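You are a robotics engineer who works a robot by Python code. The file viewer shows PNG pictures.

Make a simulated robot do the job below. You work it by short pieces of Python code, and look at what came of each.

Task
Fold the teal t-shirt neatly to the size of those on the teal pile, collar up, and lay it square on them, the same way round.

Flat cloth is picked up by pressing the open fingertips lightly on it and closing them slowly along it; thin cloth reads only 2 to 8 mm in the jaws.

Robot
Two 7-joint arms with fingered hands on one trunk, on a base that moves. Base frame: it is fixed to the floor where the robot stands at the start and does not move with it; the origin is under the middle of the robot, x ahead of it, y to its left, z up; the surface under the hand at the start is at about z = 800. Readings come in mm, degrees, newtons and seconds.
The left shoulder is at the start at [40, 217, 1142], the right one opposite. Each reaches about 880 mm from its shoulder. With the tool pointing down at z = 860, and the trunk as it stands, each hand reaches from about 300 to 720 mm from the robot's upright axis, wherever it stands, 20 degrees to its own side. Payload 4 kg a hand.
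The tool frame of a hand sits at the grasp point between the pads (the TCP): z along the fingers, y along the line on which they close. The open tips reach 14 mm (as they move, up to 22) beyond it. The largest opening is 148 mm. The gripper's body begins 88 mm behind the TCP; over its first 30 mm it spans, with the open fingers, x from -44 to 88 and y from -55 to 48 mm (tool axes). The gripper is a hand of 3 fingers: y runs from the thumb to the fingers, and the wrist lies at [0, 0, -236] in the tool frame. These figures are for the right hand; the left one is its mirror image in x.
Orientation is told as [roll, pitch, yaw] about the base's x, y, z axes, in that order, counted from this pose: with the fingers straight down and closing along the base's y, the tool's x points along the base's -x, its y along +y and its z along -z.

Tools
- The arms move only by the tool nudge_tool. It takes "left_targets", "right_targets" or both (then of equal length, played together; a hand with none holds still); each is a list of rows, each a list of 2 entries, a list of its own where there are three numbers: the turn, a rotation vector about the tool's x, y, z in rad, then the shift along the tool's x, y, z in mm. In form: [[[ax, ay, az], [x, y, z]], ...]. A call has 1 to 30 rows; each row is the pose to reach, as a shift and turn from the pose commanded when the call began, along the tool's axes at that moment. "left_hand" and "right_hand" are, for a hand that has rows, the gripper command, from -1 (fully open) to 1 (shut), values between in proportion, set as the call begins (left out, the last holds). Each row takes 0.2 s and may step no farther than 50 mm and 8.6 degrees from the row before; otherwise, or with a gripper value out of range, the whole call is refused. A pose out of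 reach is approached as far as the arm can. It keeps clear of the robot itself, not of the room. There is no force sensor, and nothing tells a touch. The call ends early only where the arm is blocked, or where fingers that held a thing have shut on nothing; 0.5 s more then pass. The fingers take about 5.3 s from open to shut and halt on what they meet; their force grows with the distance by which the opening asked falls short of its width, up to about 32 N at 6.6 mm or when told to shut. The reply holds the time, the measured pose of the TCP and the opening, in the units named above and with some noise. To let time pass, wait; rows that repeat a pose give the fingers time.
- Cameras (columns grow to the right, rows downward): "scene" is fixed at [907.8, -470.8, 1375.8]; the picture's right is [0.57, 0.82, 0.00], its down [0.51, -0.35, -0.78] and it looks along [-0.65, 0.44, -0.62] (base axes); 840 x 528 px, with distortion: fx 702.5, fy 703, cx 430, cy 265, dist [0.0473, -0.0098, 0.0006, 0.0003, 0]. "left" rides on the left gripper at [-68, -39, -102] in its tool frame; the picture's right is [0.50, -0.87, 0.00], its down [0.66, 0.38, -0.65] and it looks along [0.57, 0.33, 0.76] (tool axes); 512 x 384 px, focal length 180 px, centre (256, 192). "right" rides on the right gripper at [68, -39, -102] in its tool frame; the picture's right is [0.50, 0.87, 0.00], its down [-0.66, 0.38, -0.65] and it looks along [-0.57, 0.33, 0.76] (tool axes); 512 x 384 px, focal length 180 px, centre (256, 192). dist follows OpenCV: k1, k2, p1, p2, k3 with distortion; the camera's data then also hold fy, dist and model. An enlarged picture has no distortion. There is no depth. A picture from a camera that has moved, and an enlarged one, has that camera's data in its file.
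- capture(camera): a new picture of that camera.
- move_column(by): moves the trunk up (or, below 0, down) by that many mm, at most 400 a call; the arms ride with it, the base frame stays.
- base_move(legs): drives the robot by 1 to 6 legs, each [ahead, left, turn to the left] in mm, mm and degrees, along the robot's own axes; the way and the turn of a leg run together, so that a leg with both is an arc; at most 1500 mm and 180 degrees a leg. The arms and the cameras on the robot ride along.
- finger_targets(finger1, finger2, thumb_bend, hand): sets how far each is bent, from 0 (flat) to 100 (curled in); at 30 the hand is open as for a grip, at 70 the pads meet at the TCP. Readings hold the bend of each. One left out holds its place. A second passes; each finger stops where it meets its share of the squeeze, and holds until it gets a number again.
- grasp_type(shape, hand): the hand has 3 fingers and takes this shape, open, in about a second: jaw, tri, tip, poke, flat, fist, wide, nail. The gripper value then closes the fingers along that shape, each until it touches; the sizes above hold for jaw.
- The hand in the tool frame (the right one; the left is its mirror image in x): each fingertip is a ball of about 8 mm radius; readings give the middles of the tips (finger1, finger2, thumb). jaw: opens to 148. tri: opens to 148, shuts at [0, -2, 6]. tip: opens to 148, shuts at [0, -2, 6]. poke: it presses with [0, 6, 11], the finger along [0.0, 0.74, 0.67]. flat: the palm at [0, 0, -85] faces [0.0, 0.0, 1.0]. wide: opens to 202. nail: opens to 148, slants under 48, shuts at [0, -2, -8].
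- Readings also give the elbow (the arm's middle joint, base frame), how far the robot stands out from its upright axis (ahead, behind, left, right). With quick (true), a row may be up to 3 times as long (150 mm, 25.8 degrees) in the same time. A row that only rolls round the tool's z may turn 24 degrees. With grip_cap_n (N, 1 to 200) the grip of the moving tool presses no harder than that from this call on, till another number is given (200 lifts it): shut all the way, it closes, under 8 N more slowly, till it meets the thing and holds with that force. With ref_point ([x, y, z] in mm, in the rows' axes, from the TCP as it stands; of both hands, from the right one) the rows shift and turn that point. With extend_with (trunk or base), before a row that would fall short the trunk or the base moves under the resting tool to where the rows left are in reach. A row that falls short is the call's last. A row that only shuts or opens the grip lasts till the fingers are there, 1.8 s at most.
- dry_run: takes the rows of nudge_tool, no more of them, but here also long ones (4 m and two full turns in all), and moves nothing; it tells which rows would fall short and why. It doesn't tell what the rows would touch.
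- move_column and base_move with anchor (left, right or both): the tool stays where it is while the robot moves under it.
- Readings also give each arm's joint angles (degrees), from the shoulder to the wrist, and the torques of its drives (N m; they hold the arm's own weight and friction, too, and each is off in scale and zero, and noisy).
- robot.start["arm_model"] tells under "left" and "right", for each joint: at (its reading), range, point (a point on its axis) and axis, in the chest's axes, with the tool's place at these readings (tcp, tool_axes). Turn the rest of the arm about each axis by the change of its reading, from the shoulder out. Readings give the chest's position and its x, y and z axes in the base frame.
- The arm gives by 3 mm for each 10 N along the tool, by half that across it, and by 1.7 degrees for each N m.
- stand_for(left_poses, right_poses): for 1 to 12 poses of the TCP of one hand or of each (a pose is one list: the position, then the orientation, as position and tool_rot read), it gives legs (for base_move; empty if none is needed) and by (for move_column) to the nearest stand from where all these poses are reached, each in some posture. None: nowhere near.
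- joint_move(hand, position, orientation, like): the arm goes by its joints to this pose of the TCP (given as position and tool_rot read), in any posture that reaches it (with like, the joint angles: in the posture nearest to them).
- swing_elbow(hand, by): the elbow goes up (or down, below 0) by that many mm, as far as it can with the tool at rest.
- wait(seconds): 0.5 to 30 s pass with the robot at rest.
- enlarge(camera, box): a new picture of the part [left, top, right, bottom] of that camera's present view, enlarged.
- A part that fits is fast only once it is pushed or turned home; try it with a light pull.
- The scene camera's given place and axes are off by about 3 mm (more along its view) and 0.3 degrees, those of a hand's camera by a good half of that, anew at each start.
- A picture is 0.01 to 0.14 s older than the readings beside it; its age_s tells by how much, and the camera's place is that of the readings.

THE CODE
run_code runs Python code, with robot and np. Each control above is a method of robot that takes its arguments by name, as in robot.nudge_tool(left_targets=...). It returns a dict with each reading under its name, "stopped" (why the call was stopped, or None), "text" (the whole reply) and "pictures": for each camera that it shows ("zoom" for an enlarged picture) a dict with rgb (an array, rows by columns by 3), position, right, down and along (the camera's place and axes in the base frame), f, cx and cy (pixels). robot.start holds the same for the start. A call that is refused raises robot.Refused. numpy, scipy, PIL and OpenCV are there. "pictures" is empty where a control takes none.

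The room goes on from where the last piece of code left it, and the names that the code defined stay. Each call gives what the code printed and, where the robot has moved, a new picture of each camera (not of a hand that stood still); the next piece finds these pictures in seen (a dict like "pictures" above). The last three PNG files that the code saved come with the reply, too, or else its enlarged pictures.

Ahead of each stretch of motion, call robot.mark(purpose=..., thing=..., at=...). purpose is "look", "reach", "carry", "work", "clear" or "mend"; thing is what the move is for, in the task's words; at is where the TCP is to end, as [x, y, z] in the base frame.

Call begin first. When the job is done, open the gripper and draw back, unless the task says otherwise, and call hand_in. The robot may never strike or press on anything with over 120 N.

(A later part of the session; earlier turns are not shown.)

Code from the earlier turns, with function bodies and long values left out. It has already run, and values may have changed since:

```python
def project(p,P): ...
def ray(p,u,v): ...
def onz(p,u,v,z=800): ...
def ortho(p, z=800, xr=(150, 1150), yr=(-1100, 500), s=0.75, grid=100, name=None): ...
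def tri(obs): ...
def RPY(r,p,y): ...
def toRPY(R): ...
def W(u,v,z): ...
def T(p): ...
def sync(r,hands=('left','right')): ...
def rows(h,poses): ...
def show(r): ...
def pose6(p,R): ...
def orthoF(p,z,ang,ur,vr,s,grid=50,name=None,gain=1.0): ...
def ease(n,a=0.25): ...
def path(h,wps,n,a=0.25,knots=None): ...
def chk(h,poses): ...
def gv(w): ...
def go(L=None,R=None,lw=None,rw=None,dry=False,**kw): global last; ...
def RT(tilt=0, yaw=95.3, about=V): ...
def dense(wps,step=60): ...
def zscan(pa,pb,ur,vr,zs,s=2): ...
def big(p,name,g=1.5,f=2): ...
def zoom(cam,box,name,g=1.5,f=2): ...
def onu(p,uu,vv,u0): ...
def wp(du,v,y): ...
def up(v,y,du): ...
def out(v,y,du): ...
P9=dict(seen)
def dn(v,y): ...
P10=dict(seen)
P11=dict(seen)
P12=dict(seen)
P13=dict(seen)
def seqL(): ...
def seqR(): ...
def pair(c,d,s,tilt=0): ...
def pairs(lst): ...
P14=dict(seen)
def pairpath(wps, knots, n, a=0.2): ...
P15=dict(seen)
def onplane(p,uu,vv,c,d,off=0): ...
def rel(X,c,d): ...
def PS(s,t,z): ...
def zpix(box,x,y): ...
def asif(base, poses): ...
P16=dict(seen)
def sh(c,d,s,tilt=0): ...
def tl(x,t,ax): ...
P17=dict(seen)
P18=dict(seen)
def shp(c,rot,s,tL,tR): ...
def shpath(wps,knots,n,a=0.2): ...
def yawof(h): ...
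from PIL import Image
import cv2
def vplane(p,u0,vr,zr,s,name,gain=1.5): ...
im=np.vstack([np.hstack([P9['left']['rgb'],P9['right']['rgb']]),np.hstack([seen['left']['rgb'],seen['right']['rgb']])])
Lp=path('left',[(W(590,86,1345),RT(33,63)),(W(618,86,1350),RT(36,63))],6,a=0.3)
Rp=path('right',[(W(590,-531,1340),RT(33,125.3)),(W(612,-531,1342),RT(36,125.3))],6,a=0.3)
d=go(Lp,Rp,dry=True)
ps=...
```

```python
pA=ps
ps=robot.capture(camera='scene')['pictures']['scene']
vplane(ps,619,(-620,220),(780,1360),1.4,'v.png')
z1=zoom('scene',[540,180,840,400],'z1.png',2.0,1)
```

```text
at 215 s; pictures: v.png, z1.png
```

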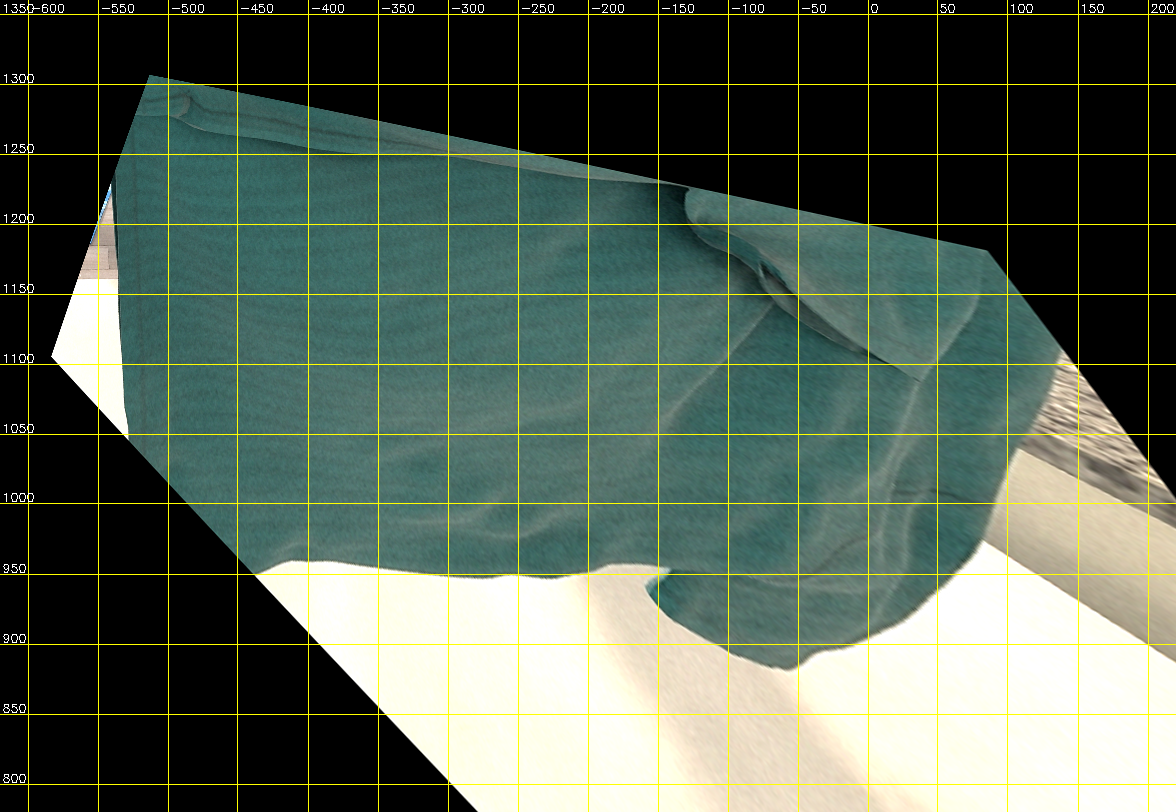

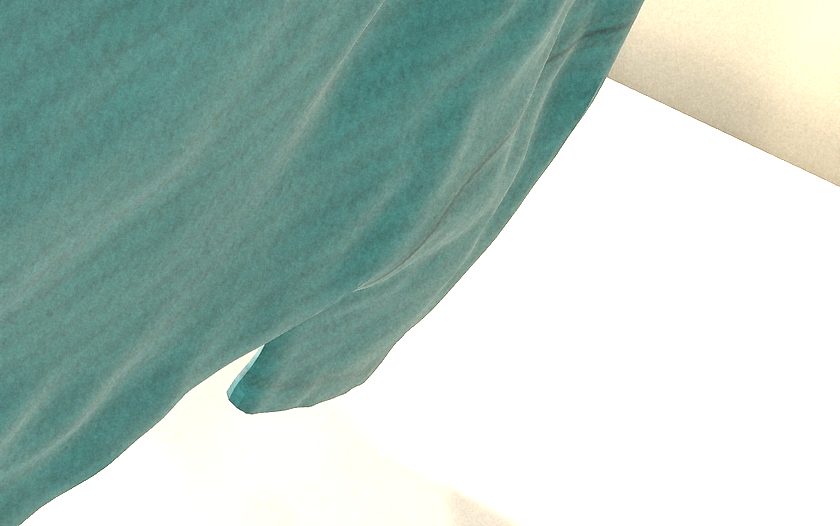

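```python
us=[638,668,688,660,628,598,576,564,560]; zs_=[1353,1359,1362,1341,1315,1290,1273,1264,1261]; ts=[39,45,50,46,41,36,32,30,29]
Lp=[(W(u,86,z),RT(t,63)) for u,z,t in zip(us,zs_,ts)]
Rp=[(W(u-6,-531,z-8),RT(t,125.3)) for u,z,t in zip(us,zs_,ts)]
d=go(Lp,Rp,dry=True)
if 'every row is in reach' in d['text']:
    robot.mark(purpose='work',thing='teal t-shirt',at=Rp[-1][0].round().tolist())
    r=go(Lp,Rp)
```

```text
{'left': (np.float64(41.2), np.float64(6.0)), 'right': (np.float64(41.2), np.float64(6.0))}
every row is in reach
left fingertips at the last pose, as now bent (base frame): [[551.0, 146.0, 1256.0], [543.0, 132.0, 1252.0], [558.0, 134.0, 1259.0]]
right fingertips at the last pose, as now bent (base frame): [[603.0, -484.0, 1247.0], [594.0, -473.0, 1244.0], [606.0, -475.0, 1251.0]]
t 219.1 stopped None base [27.4, -222.4, -0.0] chest [34.4, -223.5, 1141.3]
left [547.9, 137.7, 1261.3] uvz [ 558.3   86.5 1261.3] [-25.3, -15.1, 66.5] w 0.0 tips [[-7.5, 2.2, 6.6], [8.8, 4.3, 6.3], [0.7, -9.1, 6.7]] bend [70.0, 69.0, 70.0] 
   q [144.3, 51.9, -108.9, 89.4, -114.5, 113.7, -30.0] tq [14.1, -8.17, 4.66, -2.73, -0.22, -0.4, -0.02] elbow [222.0, 262.0, 1338.0]
right [599.5, -478.1, 1253.1] uvz [ 552.8 -531.4 1253.1] [-26.0, 13.9, 122.1] w 0.4 tips [[5.2, 2.5, 6.5], [-8.5, 5.1, 5.0], [-0.4, -5.8, 4.9]] bend [70.0, 69.0, 71.0] 
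   q [128.2, 41.0, -90.5, 83.9, -120.1, 115.3, -29.5] tq [12.04, -4.17, 5.83, -0.95, -0.31, -0.26, 0.05] elbow [302.0, -657.0, 1325.0]
left meas-cmd [-1.8  0.3  0.3]
right meas-cmd [-1.2 -0.5  0.1]
at 219 s; pictures: scene, right, left
```

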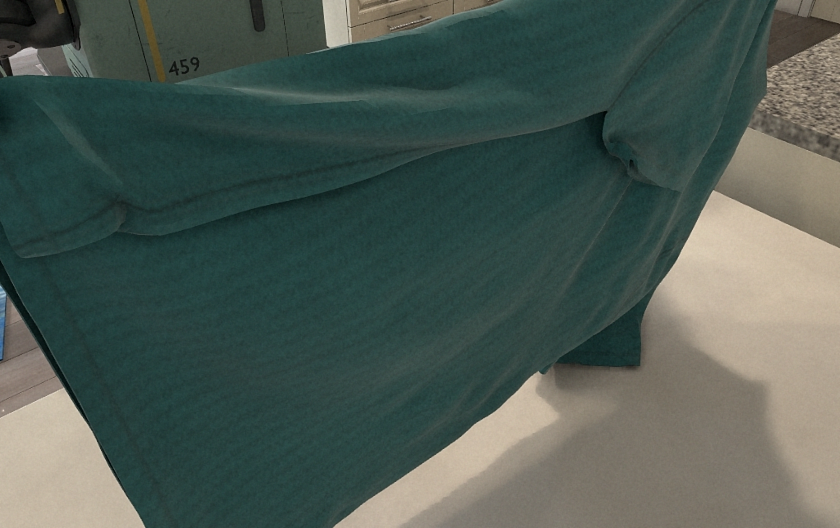

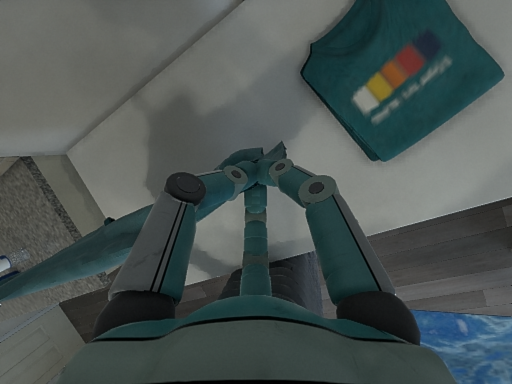

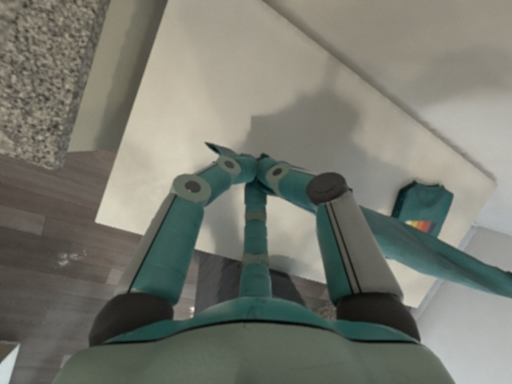

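```python
n=20
Lp=path('left',[(W(432,86,1178),RT(5,64)),(W(306,85,1090),RT(-19,65.3))],n,a=0.25,knots=[0,0.5,1])
Rp=path('right',[(W(416,-531,1157),RT(4,125.3)),(W(278,-532,1056),RT(-21,125.3))],n,a=0.25,knots=[0,0.5,1])
print([round(np.linalg.norm(a[0]-b[0])) for a,b in zip(Lp,Rp)])
d=go(Lp,Rp,dry=True)
if 'every row is in reach' in d['text']:
    robot.mark(purpose='work',thing='teal t-shirt',at=Rp[-1][0].round().tolist())
    r=go(Lp,Rp)
```

```text
[617, 617, 617, 617, 617, 617, 617, 617, 617, 618, 618, 618, 618, 618, 618, 618, 618, 619, 619, 619]
{'left': (np.float64(20.5), np.float64(3.2)), 'right': (np.float64(22.8), np.float64(3.3))}
every row is in reach
left fingertips at the last pose, as now bent (base frame): [[294.0, 120.0, 1082.0], [286.0, 107.0, 1087.0], [301.0, 109.0, 1080.0]]
right fingertips at the last pose, as now bent (base frame): [[323.0, -511.0, 1049.0], [315.0, -500.0, 1054.0], [328.0, -501.0, 1049.0]]
t 227.4 stopped None base [27.4, -222.4, -0.0] chest [33.5, -223.7, 1141.0]
left [295.4, 112.3, 1089.6] uvz [ 304.5   84.5 1089.6] [16.3, 9.3, 66.6] w 0.0 tips [[-7.5, 2.2, 6.6], [8.8, 4.3, 6.3], [0.7, -9.1, 6.7]] bend [70.0, 69.0, 70.0] 
   q [142.8, 67.8, -118.2, 123.4, -98.0, 136.8, -20.0] tq [10.5, -8.24, 4.18, -2.11, 0.58, 0.27, 0.09] elbow [180.0, 321.0, 1263.0]
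right [325.5, -505.0, 1056.0] uvz [ 277.5 -532.9 1056. ] [18.1, -10.5, 123.6] w 0.4 tips [[6.5, 3.3, 6.5], [-8.5, 5.1, 5.0], [-0.4, -5.8, 4.9]] bend [70.0, 69.0, 71.0] 
   q [117.3, 58.5, -96.7, 123.3, -100.2, 134.2, -16.4] tq [8.83, -3.34, 6.32, -0.53, 0.18, 0.69, -0.03] elbow [264.0, -736.0, 1238.0]
left meas-cmd [-1.4 -0.6 -0.4]
right meas-cmd [-0.5 -1.   0. ]
at 228 s; pictures: scene, right, left
```

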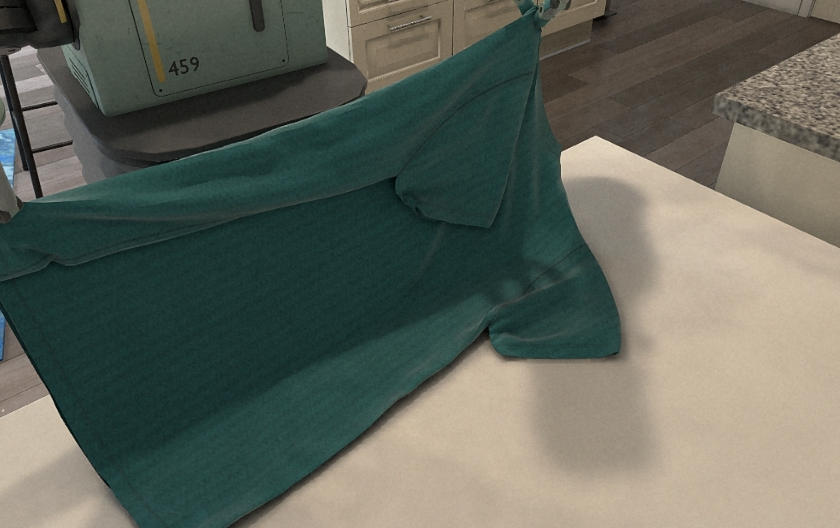

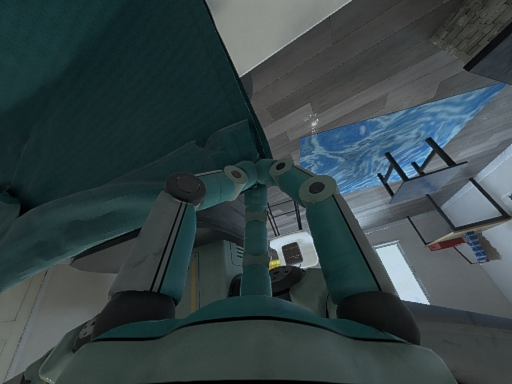

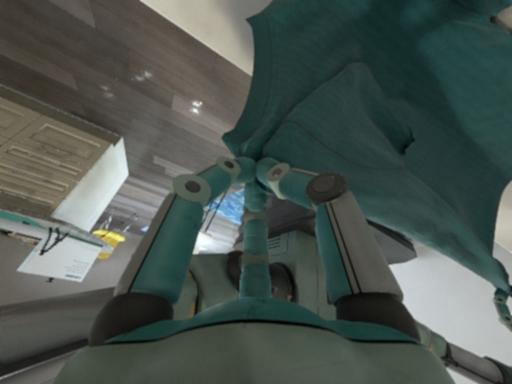

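```python
P22={c:robot.capture(camera=c)['pictures'][c] for c in('scene','left','right')}
orthoF(P22['scene'],806,5.3,(250,700),(-600,200),1.4,50,'a.png',1.5)
orthoF(P13['scene'],806,5.3,(250,700),(-600,200),1.4,50,'b.png',1.5)
orthoF(P14['scene'],812,5.3,(250,700),(-600,200),1.4,50,'c.png',1.5)
```

```text
at 228 s; pictures: a.png, b.png, c.png
```

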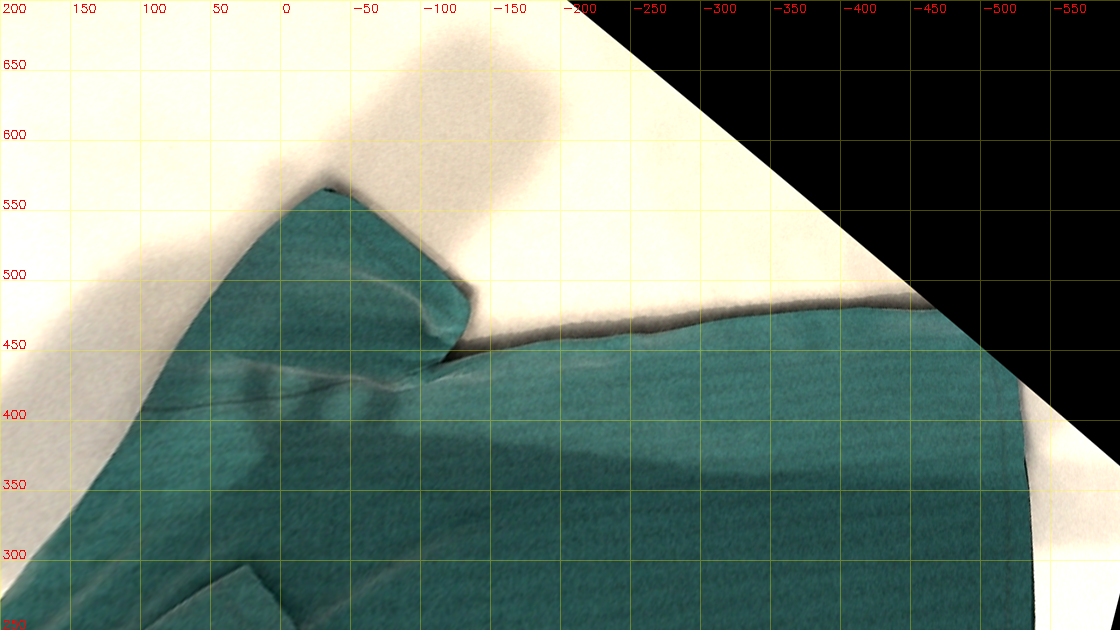

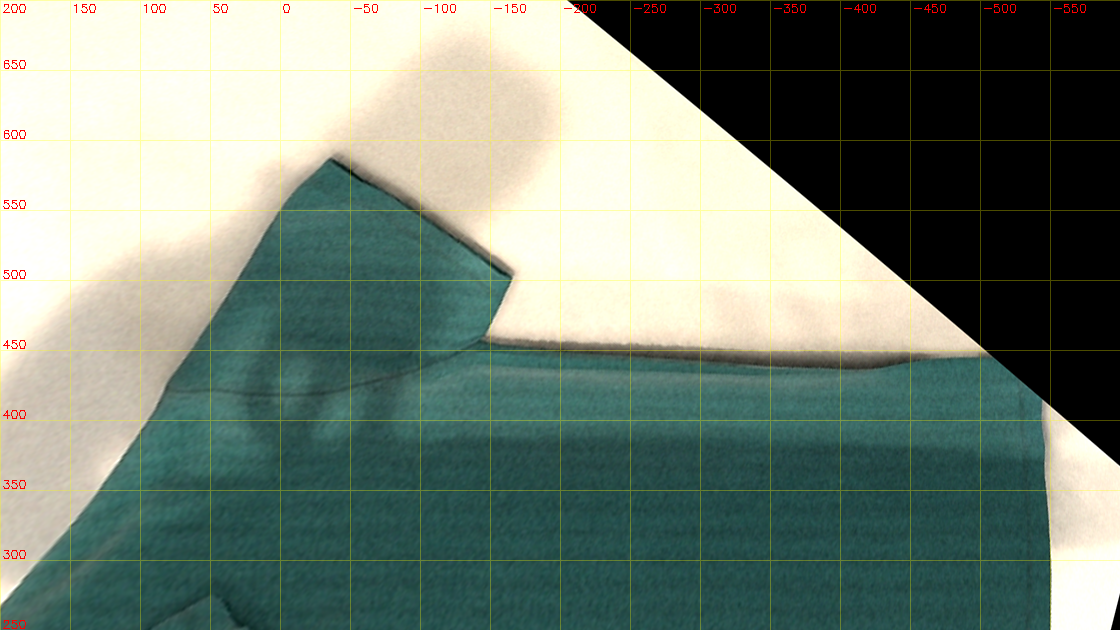

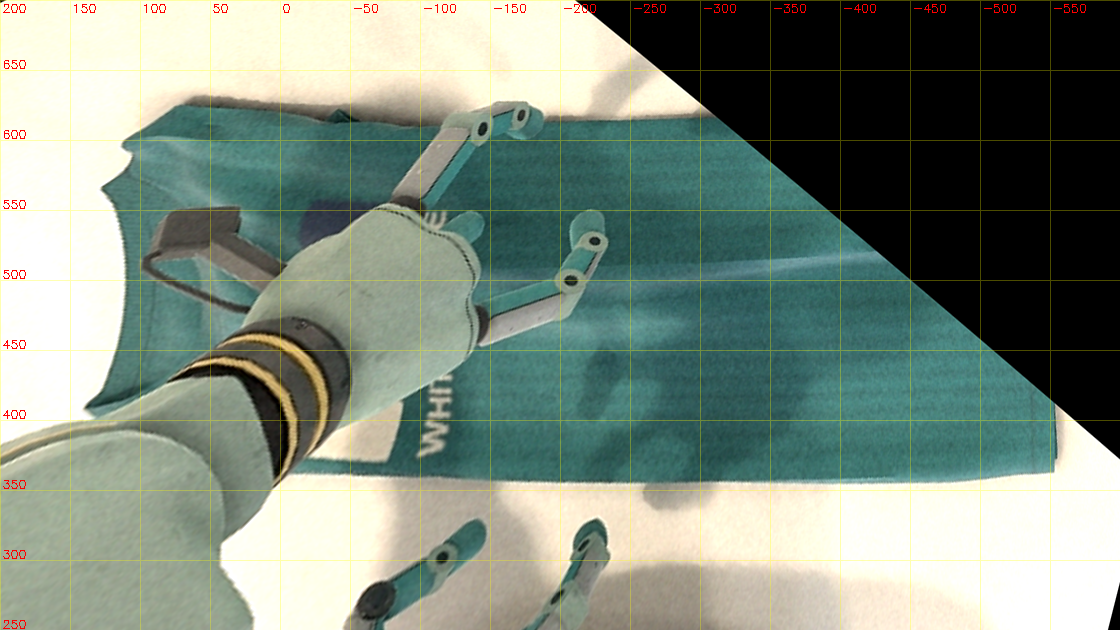

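```python
n=20
Lp=path('left',[(W(356,85,1088),RT(-19,65.3)),(W(450,85,990),RT(-19,65.3)),(W(537,85,886),RT(-16,65.3))],n,a=0.22,knots=[0,0.22,0.61,1])
Rp=path('right',[(W(368,-532,1054),RT(-21,125.3)),(W(463,-532,963),RT(-21,125.3)),(W(534,-532,880),RT(-19,125.3))],n,a=0.22,knots=[0,0.26,0.65,1])
for a,b in zip(Lp,Rp): print(T(a[0]).round(),T(b[0]).round(),round(np.linalg.norm(a[0]-b[0])))
d=go(Lp,Rp,dry=True)
if 'every row is in reach' in d['text']:
    robot.mark(purpose='work',thing='teal t-shirt',at=Rp[-1][0].round().tolist())
    r=go(Lp,Rp)
    P23={c:robot.capture(camera=c)['pictures'][c] for c in('scene','left','right')}
    orthoF(P23['scene'],812,5.3,(250,700),(-600,200),1.4,50,'a.png',1.5)
```

```text
[ 308.   85. 1090.] [ 281. -532. 1056.] 619
[ 312.   85. 1090.] [ 289. -532. 1056.] 618
[ 321.   85. 1090.] [ 303. -532. 1056.] 618
[ 332.   85. 1089.] [ 321. -532. 1056.] 618
[ 347.   85. 1089.] [ 343. -532. 1055.] 618
[ 362.   85. 1087.] [ 363. -532. 1054.] 618
[ 377.   85. 1078.] [ 381. -532. 1051.] 618
[ 392.   85. 1063.] [ 398. -532. 1040.] 617
[ 408.   85. 1044.] [ 414. -532. 1025.] 617
[ 424.   85. 1023.] [ 429. -532. 1006.] 617
[ 439.   85. 1003.] [ 444. -532.  986.] 617
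[454.  85. 985.] [ 458. -532.  968.] 617
[469.  85. 969.] [ 472. -532.  953.] 617
[483.  85. 952.] [ 486. -532.  938.] 617
[498.  85. 935.] [ 499. -532.  923.] 617
[512.  85. 918.] [ 512. -532.  908.] 617
[523.  85. 904.] [ 522. -532.  896.] 617
[531.  85. 894.] [ 529. -532.  887.] 617
[535.  85. 888.] [ 533. -532.  882.] 617
[537.  85. 886.] [ 534. -532.  880.] 617
{'left': (np.float64(26.2), np.float64(0.5)), 'right': (np.float64(24.4), np.float64(0.4))}
every row is in reach
left fingertips at the last pose, as now bent (base frame): [[525.0, 141.0, 880.0], [517.0, 128.0, 883.0], [533.0, 130.0, 878.0]]
right fingertips at the last pose, as now bent (base frame): [[579.0, -487.0, 873.0], [570.0, -476.0, 878.0], [584.0, -477.0, 874.0]]
t 232.8 stopped None base [27.4, -222.4, -0.0] chest [35.7, -223.3, 1141.0]
left [527.0, 133.9, 887.0] uvz [537.1  84.6 887. ] [13.5, 7.7, 66.3] w 0.0 tips [[-7.5, 2.2, 6.6], [8.8, 4.3, 6.3], [0.7, -9.1, 6.7]] bend [70.0, 69.0, 70.0] 
   q [102.9, 47.2, -117.6, 79.7, -102.4, 105.0, -30.5] tq [17.62, -1.78, 5.18, -0.91, 0.24, 0.13, 0.11] elbow [334.0, 242.0, 1188.0]
right [580.5, -480.2, 880.4] uvz [ 533.7 -531.8  880.4] [16.4, -9.2, 123.9] w 0.4 tips [[6.5, 3.3, 6.5], [-8.5, 5.1, 5.0], [-0.4, -5.8, 4.9]] bend [70.0, 69.0, 71.0] 
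   q [94.4, 29.0, -107.4, 62.6, -110.2, 116.6, -42.9] tq [15.45, -0.34, 6.43, 0.06, 0.02, 0.41, 0.11] elbow [403.0, -593.0, 1158.0]
left meas-cmd [ 0.1 -0.3  1. ]
right meas-cmd [-0.4  0.2  0.4]
at 233 s; pictures: scene, right, left, a.png
```

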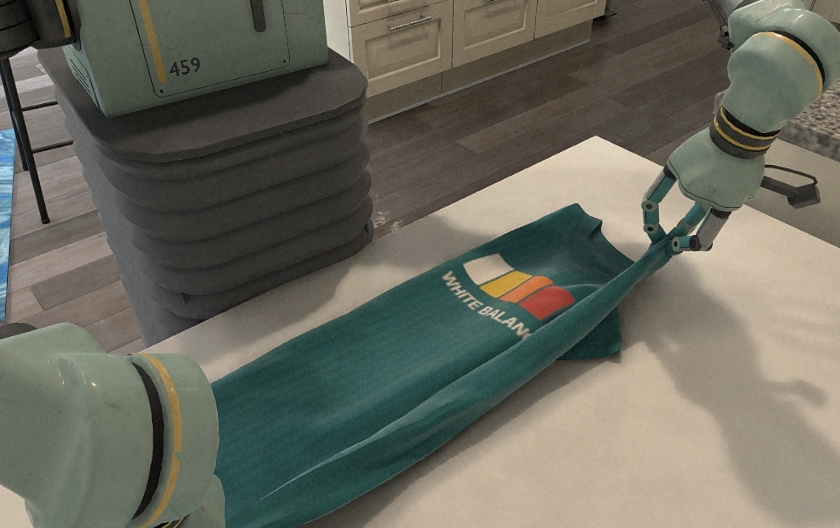

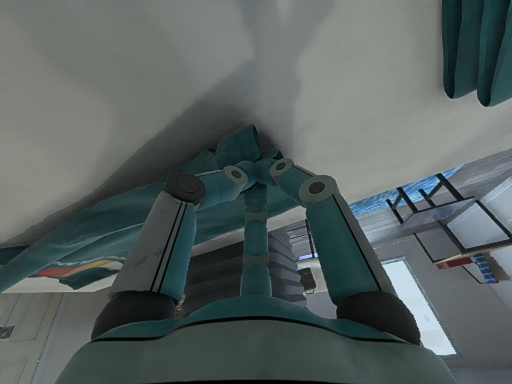

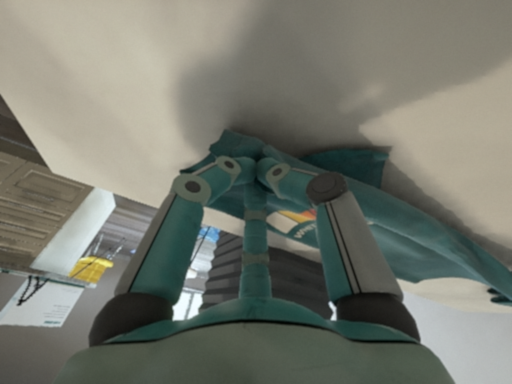

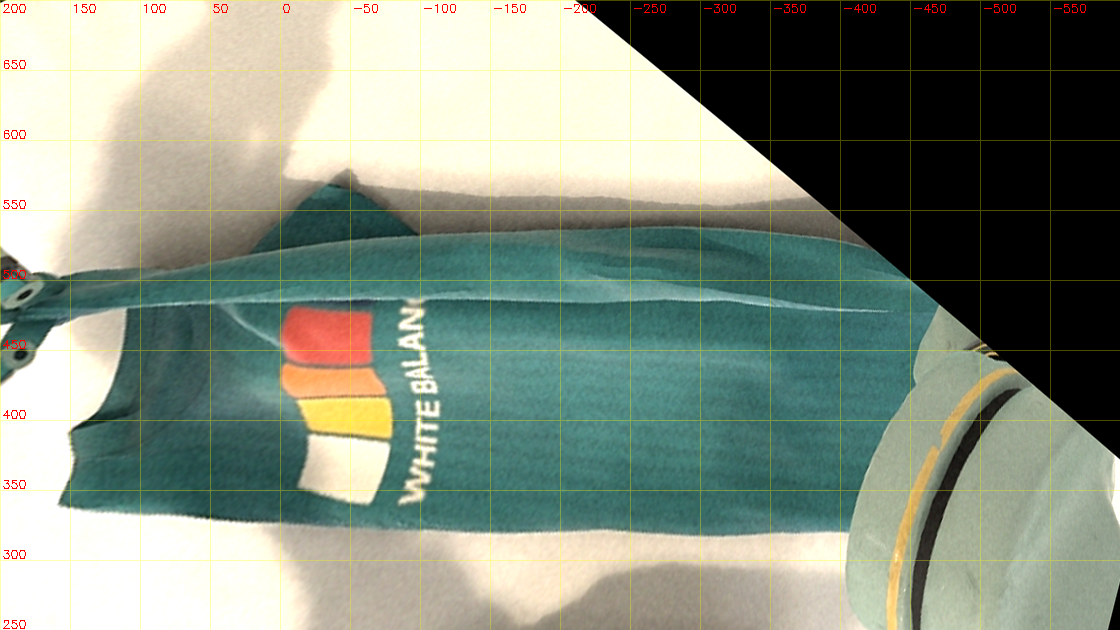

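```python
n=8
Lp=path('left',[(W(580,85,850),RT(-13,65.3)),(W(608,85,823),RT(-9,65.3))],n,a=0.3,knots=[0,0.58,1])
Rp=path('right',[(W(578,-532,848),RT(-14,125.3)),(W(606,-532,823),RT(-8,125.3))],n,a=0.3,knots=[0,0.58,1])
d=go(Lp,Rp,dry=True)
if 'every row is in reach' in d['text']:
    robot.mark(purpose='work',thing='teal t-shirt',at=Rp[-1][0].round().tolist())
    r=go(Lp,Rp)
    P24={c:robot.capture(camera=c)['pictures'][c] for c in('scene','left','right')}
    orthoF(P24['scene'],812,5.3,(250,700),(-600,200),1.4,50,'a.png',1.5)
```

```text
{'left': (np.float64(17.1), np.float64(1.6)), 'right': (np.float64(16.5), np.float64(2.5))}
every row is in reach
left fingertips at the last pose, as now bent (base frame): [[597.0, 148.0, 817.0], [589.0, 134.0, 819.0], [605.0, 137.0, 816.0]]
right fingertips at the last pose, as now bent (base frame): [[653.0, -480.0, 816.0], [643.0, -469.0, 819.0], [657.0, -470.0, 817.0]]
t 235.3 stopped None base [27.3, -222.4, -0.0] chest [35.8, -223.3, 1141.0]
left [597.8, 140.2, 824.3] uvz [608.2  84.4 824.3] [7.5, 4.4, 65.6] w 0.0 tips [[-7.5, 2.2, 6.6], [8.8, 4.3, 6.3], [0.7, -9.1, 6.7]] bend [70.0, 69.0, 70.0] 
   q [92.8, 39.9, -114.2, 62.3, -101.8, 94.4, -34.2] tq [19.06, 0.72, 4.53, -1.36, 0.13, -0.09, 0.1] elbow [368.0, 206.0, 1144.0]
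right [653.3, -473.2, 823.5] uvz [ 606.8 -531.5  823.5] [6.8, -4.0, 125.2] w 0.4 tips [[6.5, 3.3, 6.5], [-8.5, 5.1, 5.0], [-0.4, -5.8, 4.9]] bend [70.0, 70.0, 71.0] 
   q [87.0, 22.2, -103.4, 46.1, -111.3, 102.3, -44.3] tq [16.44, 0.03, 4.96, 0.04, -0.07, 0.24, -0.04] elbow [418.0, -551.0, 1116.0]
left meas-cmd [ 0.3 -0.6  1.3]
right meas-cmd [0.7 0.5 0.5]
at 235 s; pictures: scene, right, left, a.png
```

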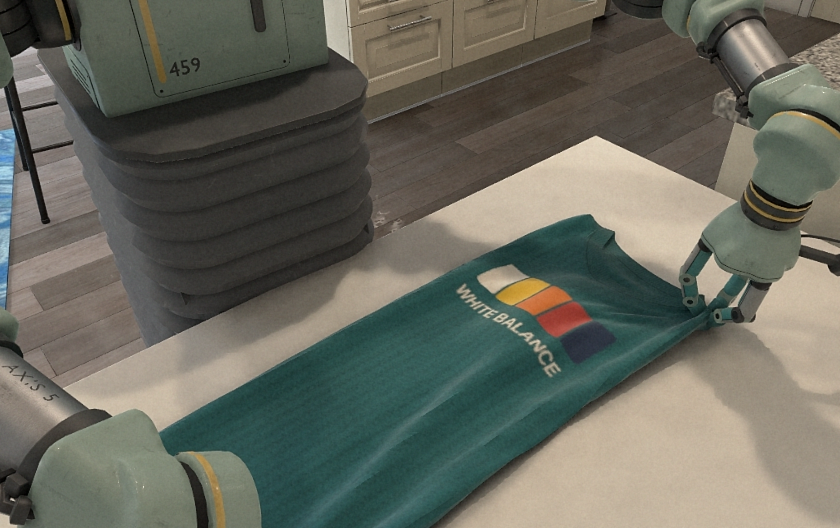

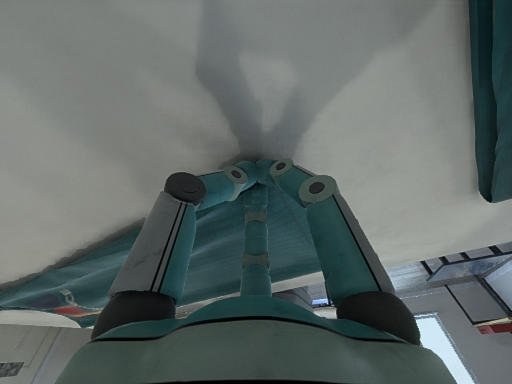

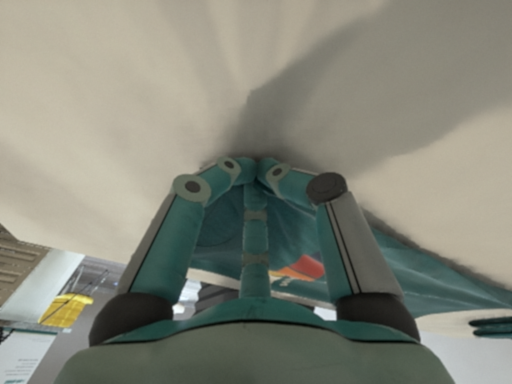

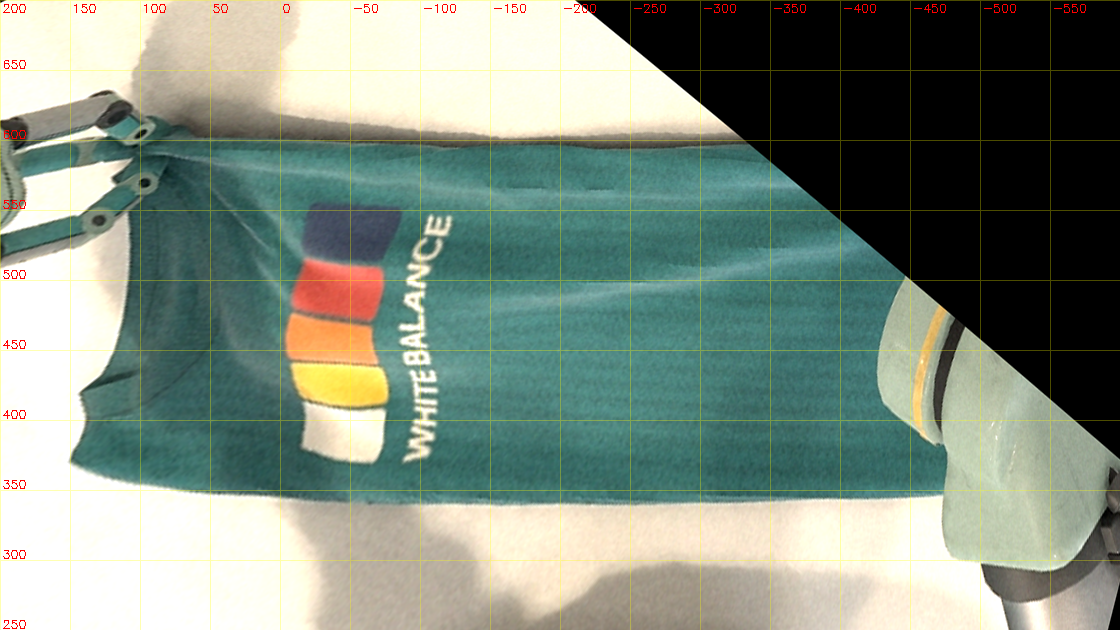

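```python
n=9
Lp=path('left',[(W(621,99,828),RT(-9,65.3))],n,a=0.2)
Rp=path('right',[(W(619,-546,828),RT(-8,125.3))],n,a=0.2)
d=go(Lp,Rp,dry=True)
if 'every row is in reach' in d['text']:
    robot.mark(purpose='clear',thing='teal t-shirt',at=Rp[-1][0].round().tolist())
    r=go(Lp,Rp,lw=50,rw=50)
    P25={c:robot.capture(camera=c)['pictures'][c] for c in('scene','left','right')}
    orthoF(P25['scene'],812,5.3,(250,700),(-600,200),1.4,50,'a.png',1.5)
```

```text
{'left': (np.float64(2.7), np.float64(0.0)), 'right': (np.float64(2.7), np.float64(0.0))}
every row is in reach
left fingertips at the last pose, as now bent (base frame): [[609.0, 163.0, 822.0], [600.0, 149.0, 825.0], [617.0, 152.0, 821.0]]
right fingertips at the last pose, as now bent (base frame): [[667.0, -492.0, 821.0], [657.0, -481.0, 824.0], [671.0, -482.0, 823.0]]
t 239.4 stopped None base [27.4, -222.4, -0.0] chest [36.1, -223.3, 1141.0]
left [610.2, 155.3, 829.0] uvz [621.9  98.3 829. ] [7.4, 4.4, 65.6] w 51.7 tips [[-27.7, 17.9, 6.3], [28.6, 15.7, 4.9], [0.1, -32.4, 6.5]] bend [57.0, 57.0, 56.0] 
   q [92.6, 38.3, -114.7, 55.7, -100.9, 96.1, -39.9] tq [20.65, 0.18, 4.48, -1.33, 0.29, 0.08, 0.06] elbow [374.0, 198.0, 1143.0]
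right [666.6, -486.2, 828.5] uvz [ 618.8 -545.7  828.5] [6.8, -3.9, 125.2] w 50.0 tips [[29.1, 16.6, 6.2], [-29.6, 16.7, 6.0], [-0.7, -34.5, 6.8]] bend [56.0, 56.0, 56.0] 
   q [87.0, 19.6, -104.3, 37.4, -110.4, 103.8, -51.1] tq [16.86, 0.96, 4.9, 0.51, 0.06, 0.26, 0.06] elbow [423.0, -536.0, 1116.0]
left meas-cmd [ 1.  -0.6  1. ]
right meas-cmd [-0.2  0.3  0.5]
at 239 s; pictures: scene, right, left, a.png
```

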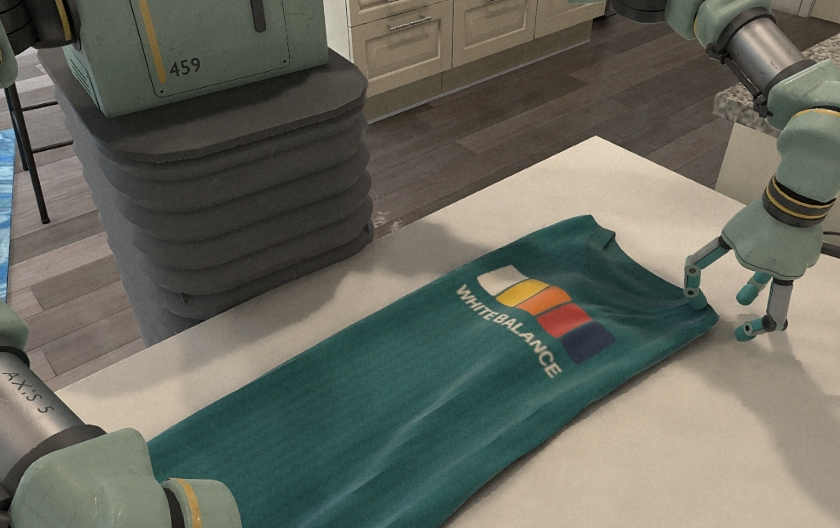

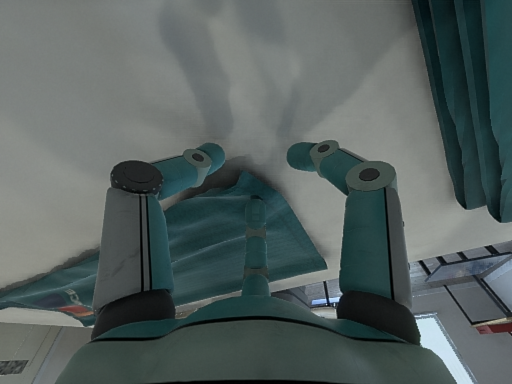

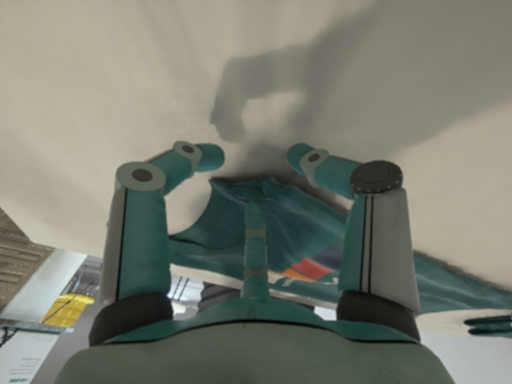

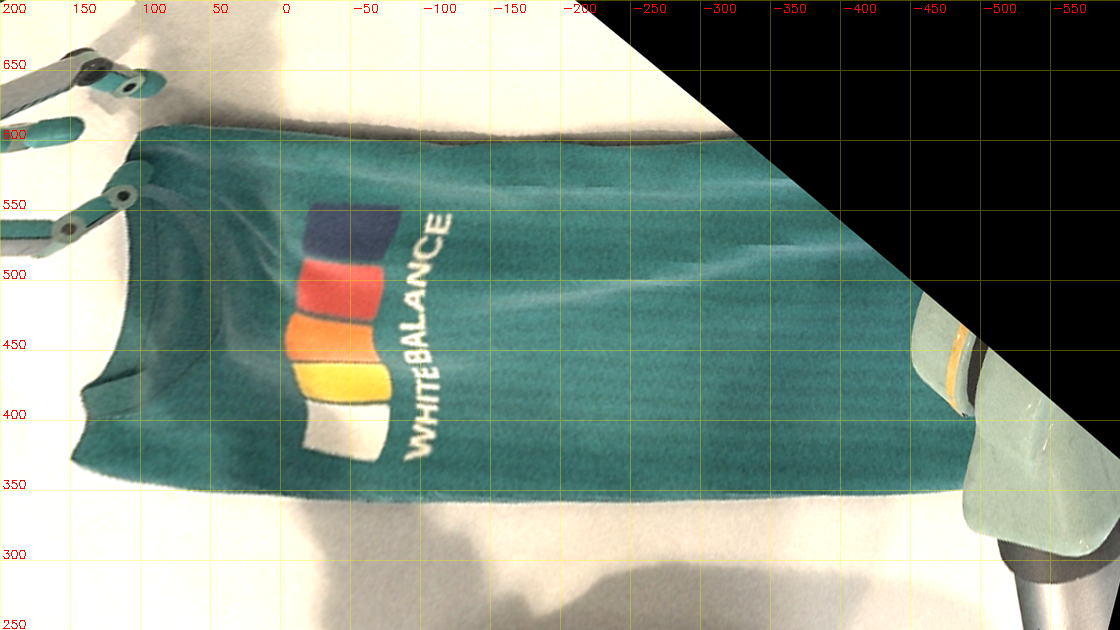

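```python
def sheet(pics,name,g=1.3,cols=2,size=None):
    ims=[np.clip(p['rgb']*g,0,255).astype('u1') for p in pics]
    if size: ims=[cv2.resize(i,size,interpolation=cv2.INTER_CUBIC) for i in ims]
    while len(ims)%cols: ims.append(ims[0]*0)
    Image.fromarray(np.vstack([np.hstack(ims[i:i+cols]) for i in range(0,len(ims),cols)])).save(name)
sheet([P15['scene'],P16['scene'],P17['scene'],P18['scene']],'a.png')
sheet([P15['left'],P15['right'],P16['left'],P16['right']],'b.png',size=(768,576))
sheet([P14['left'],P14['right'],P17['left'],P17['right']],'c.png',size=(768,576))
```

```text
at 239 s; pictures: a.png, b.png, c.png
```

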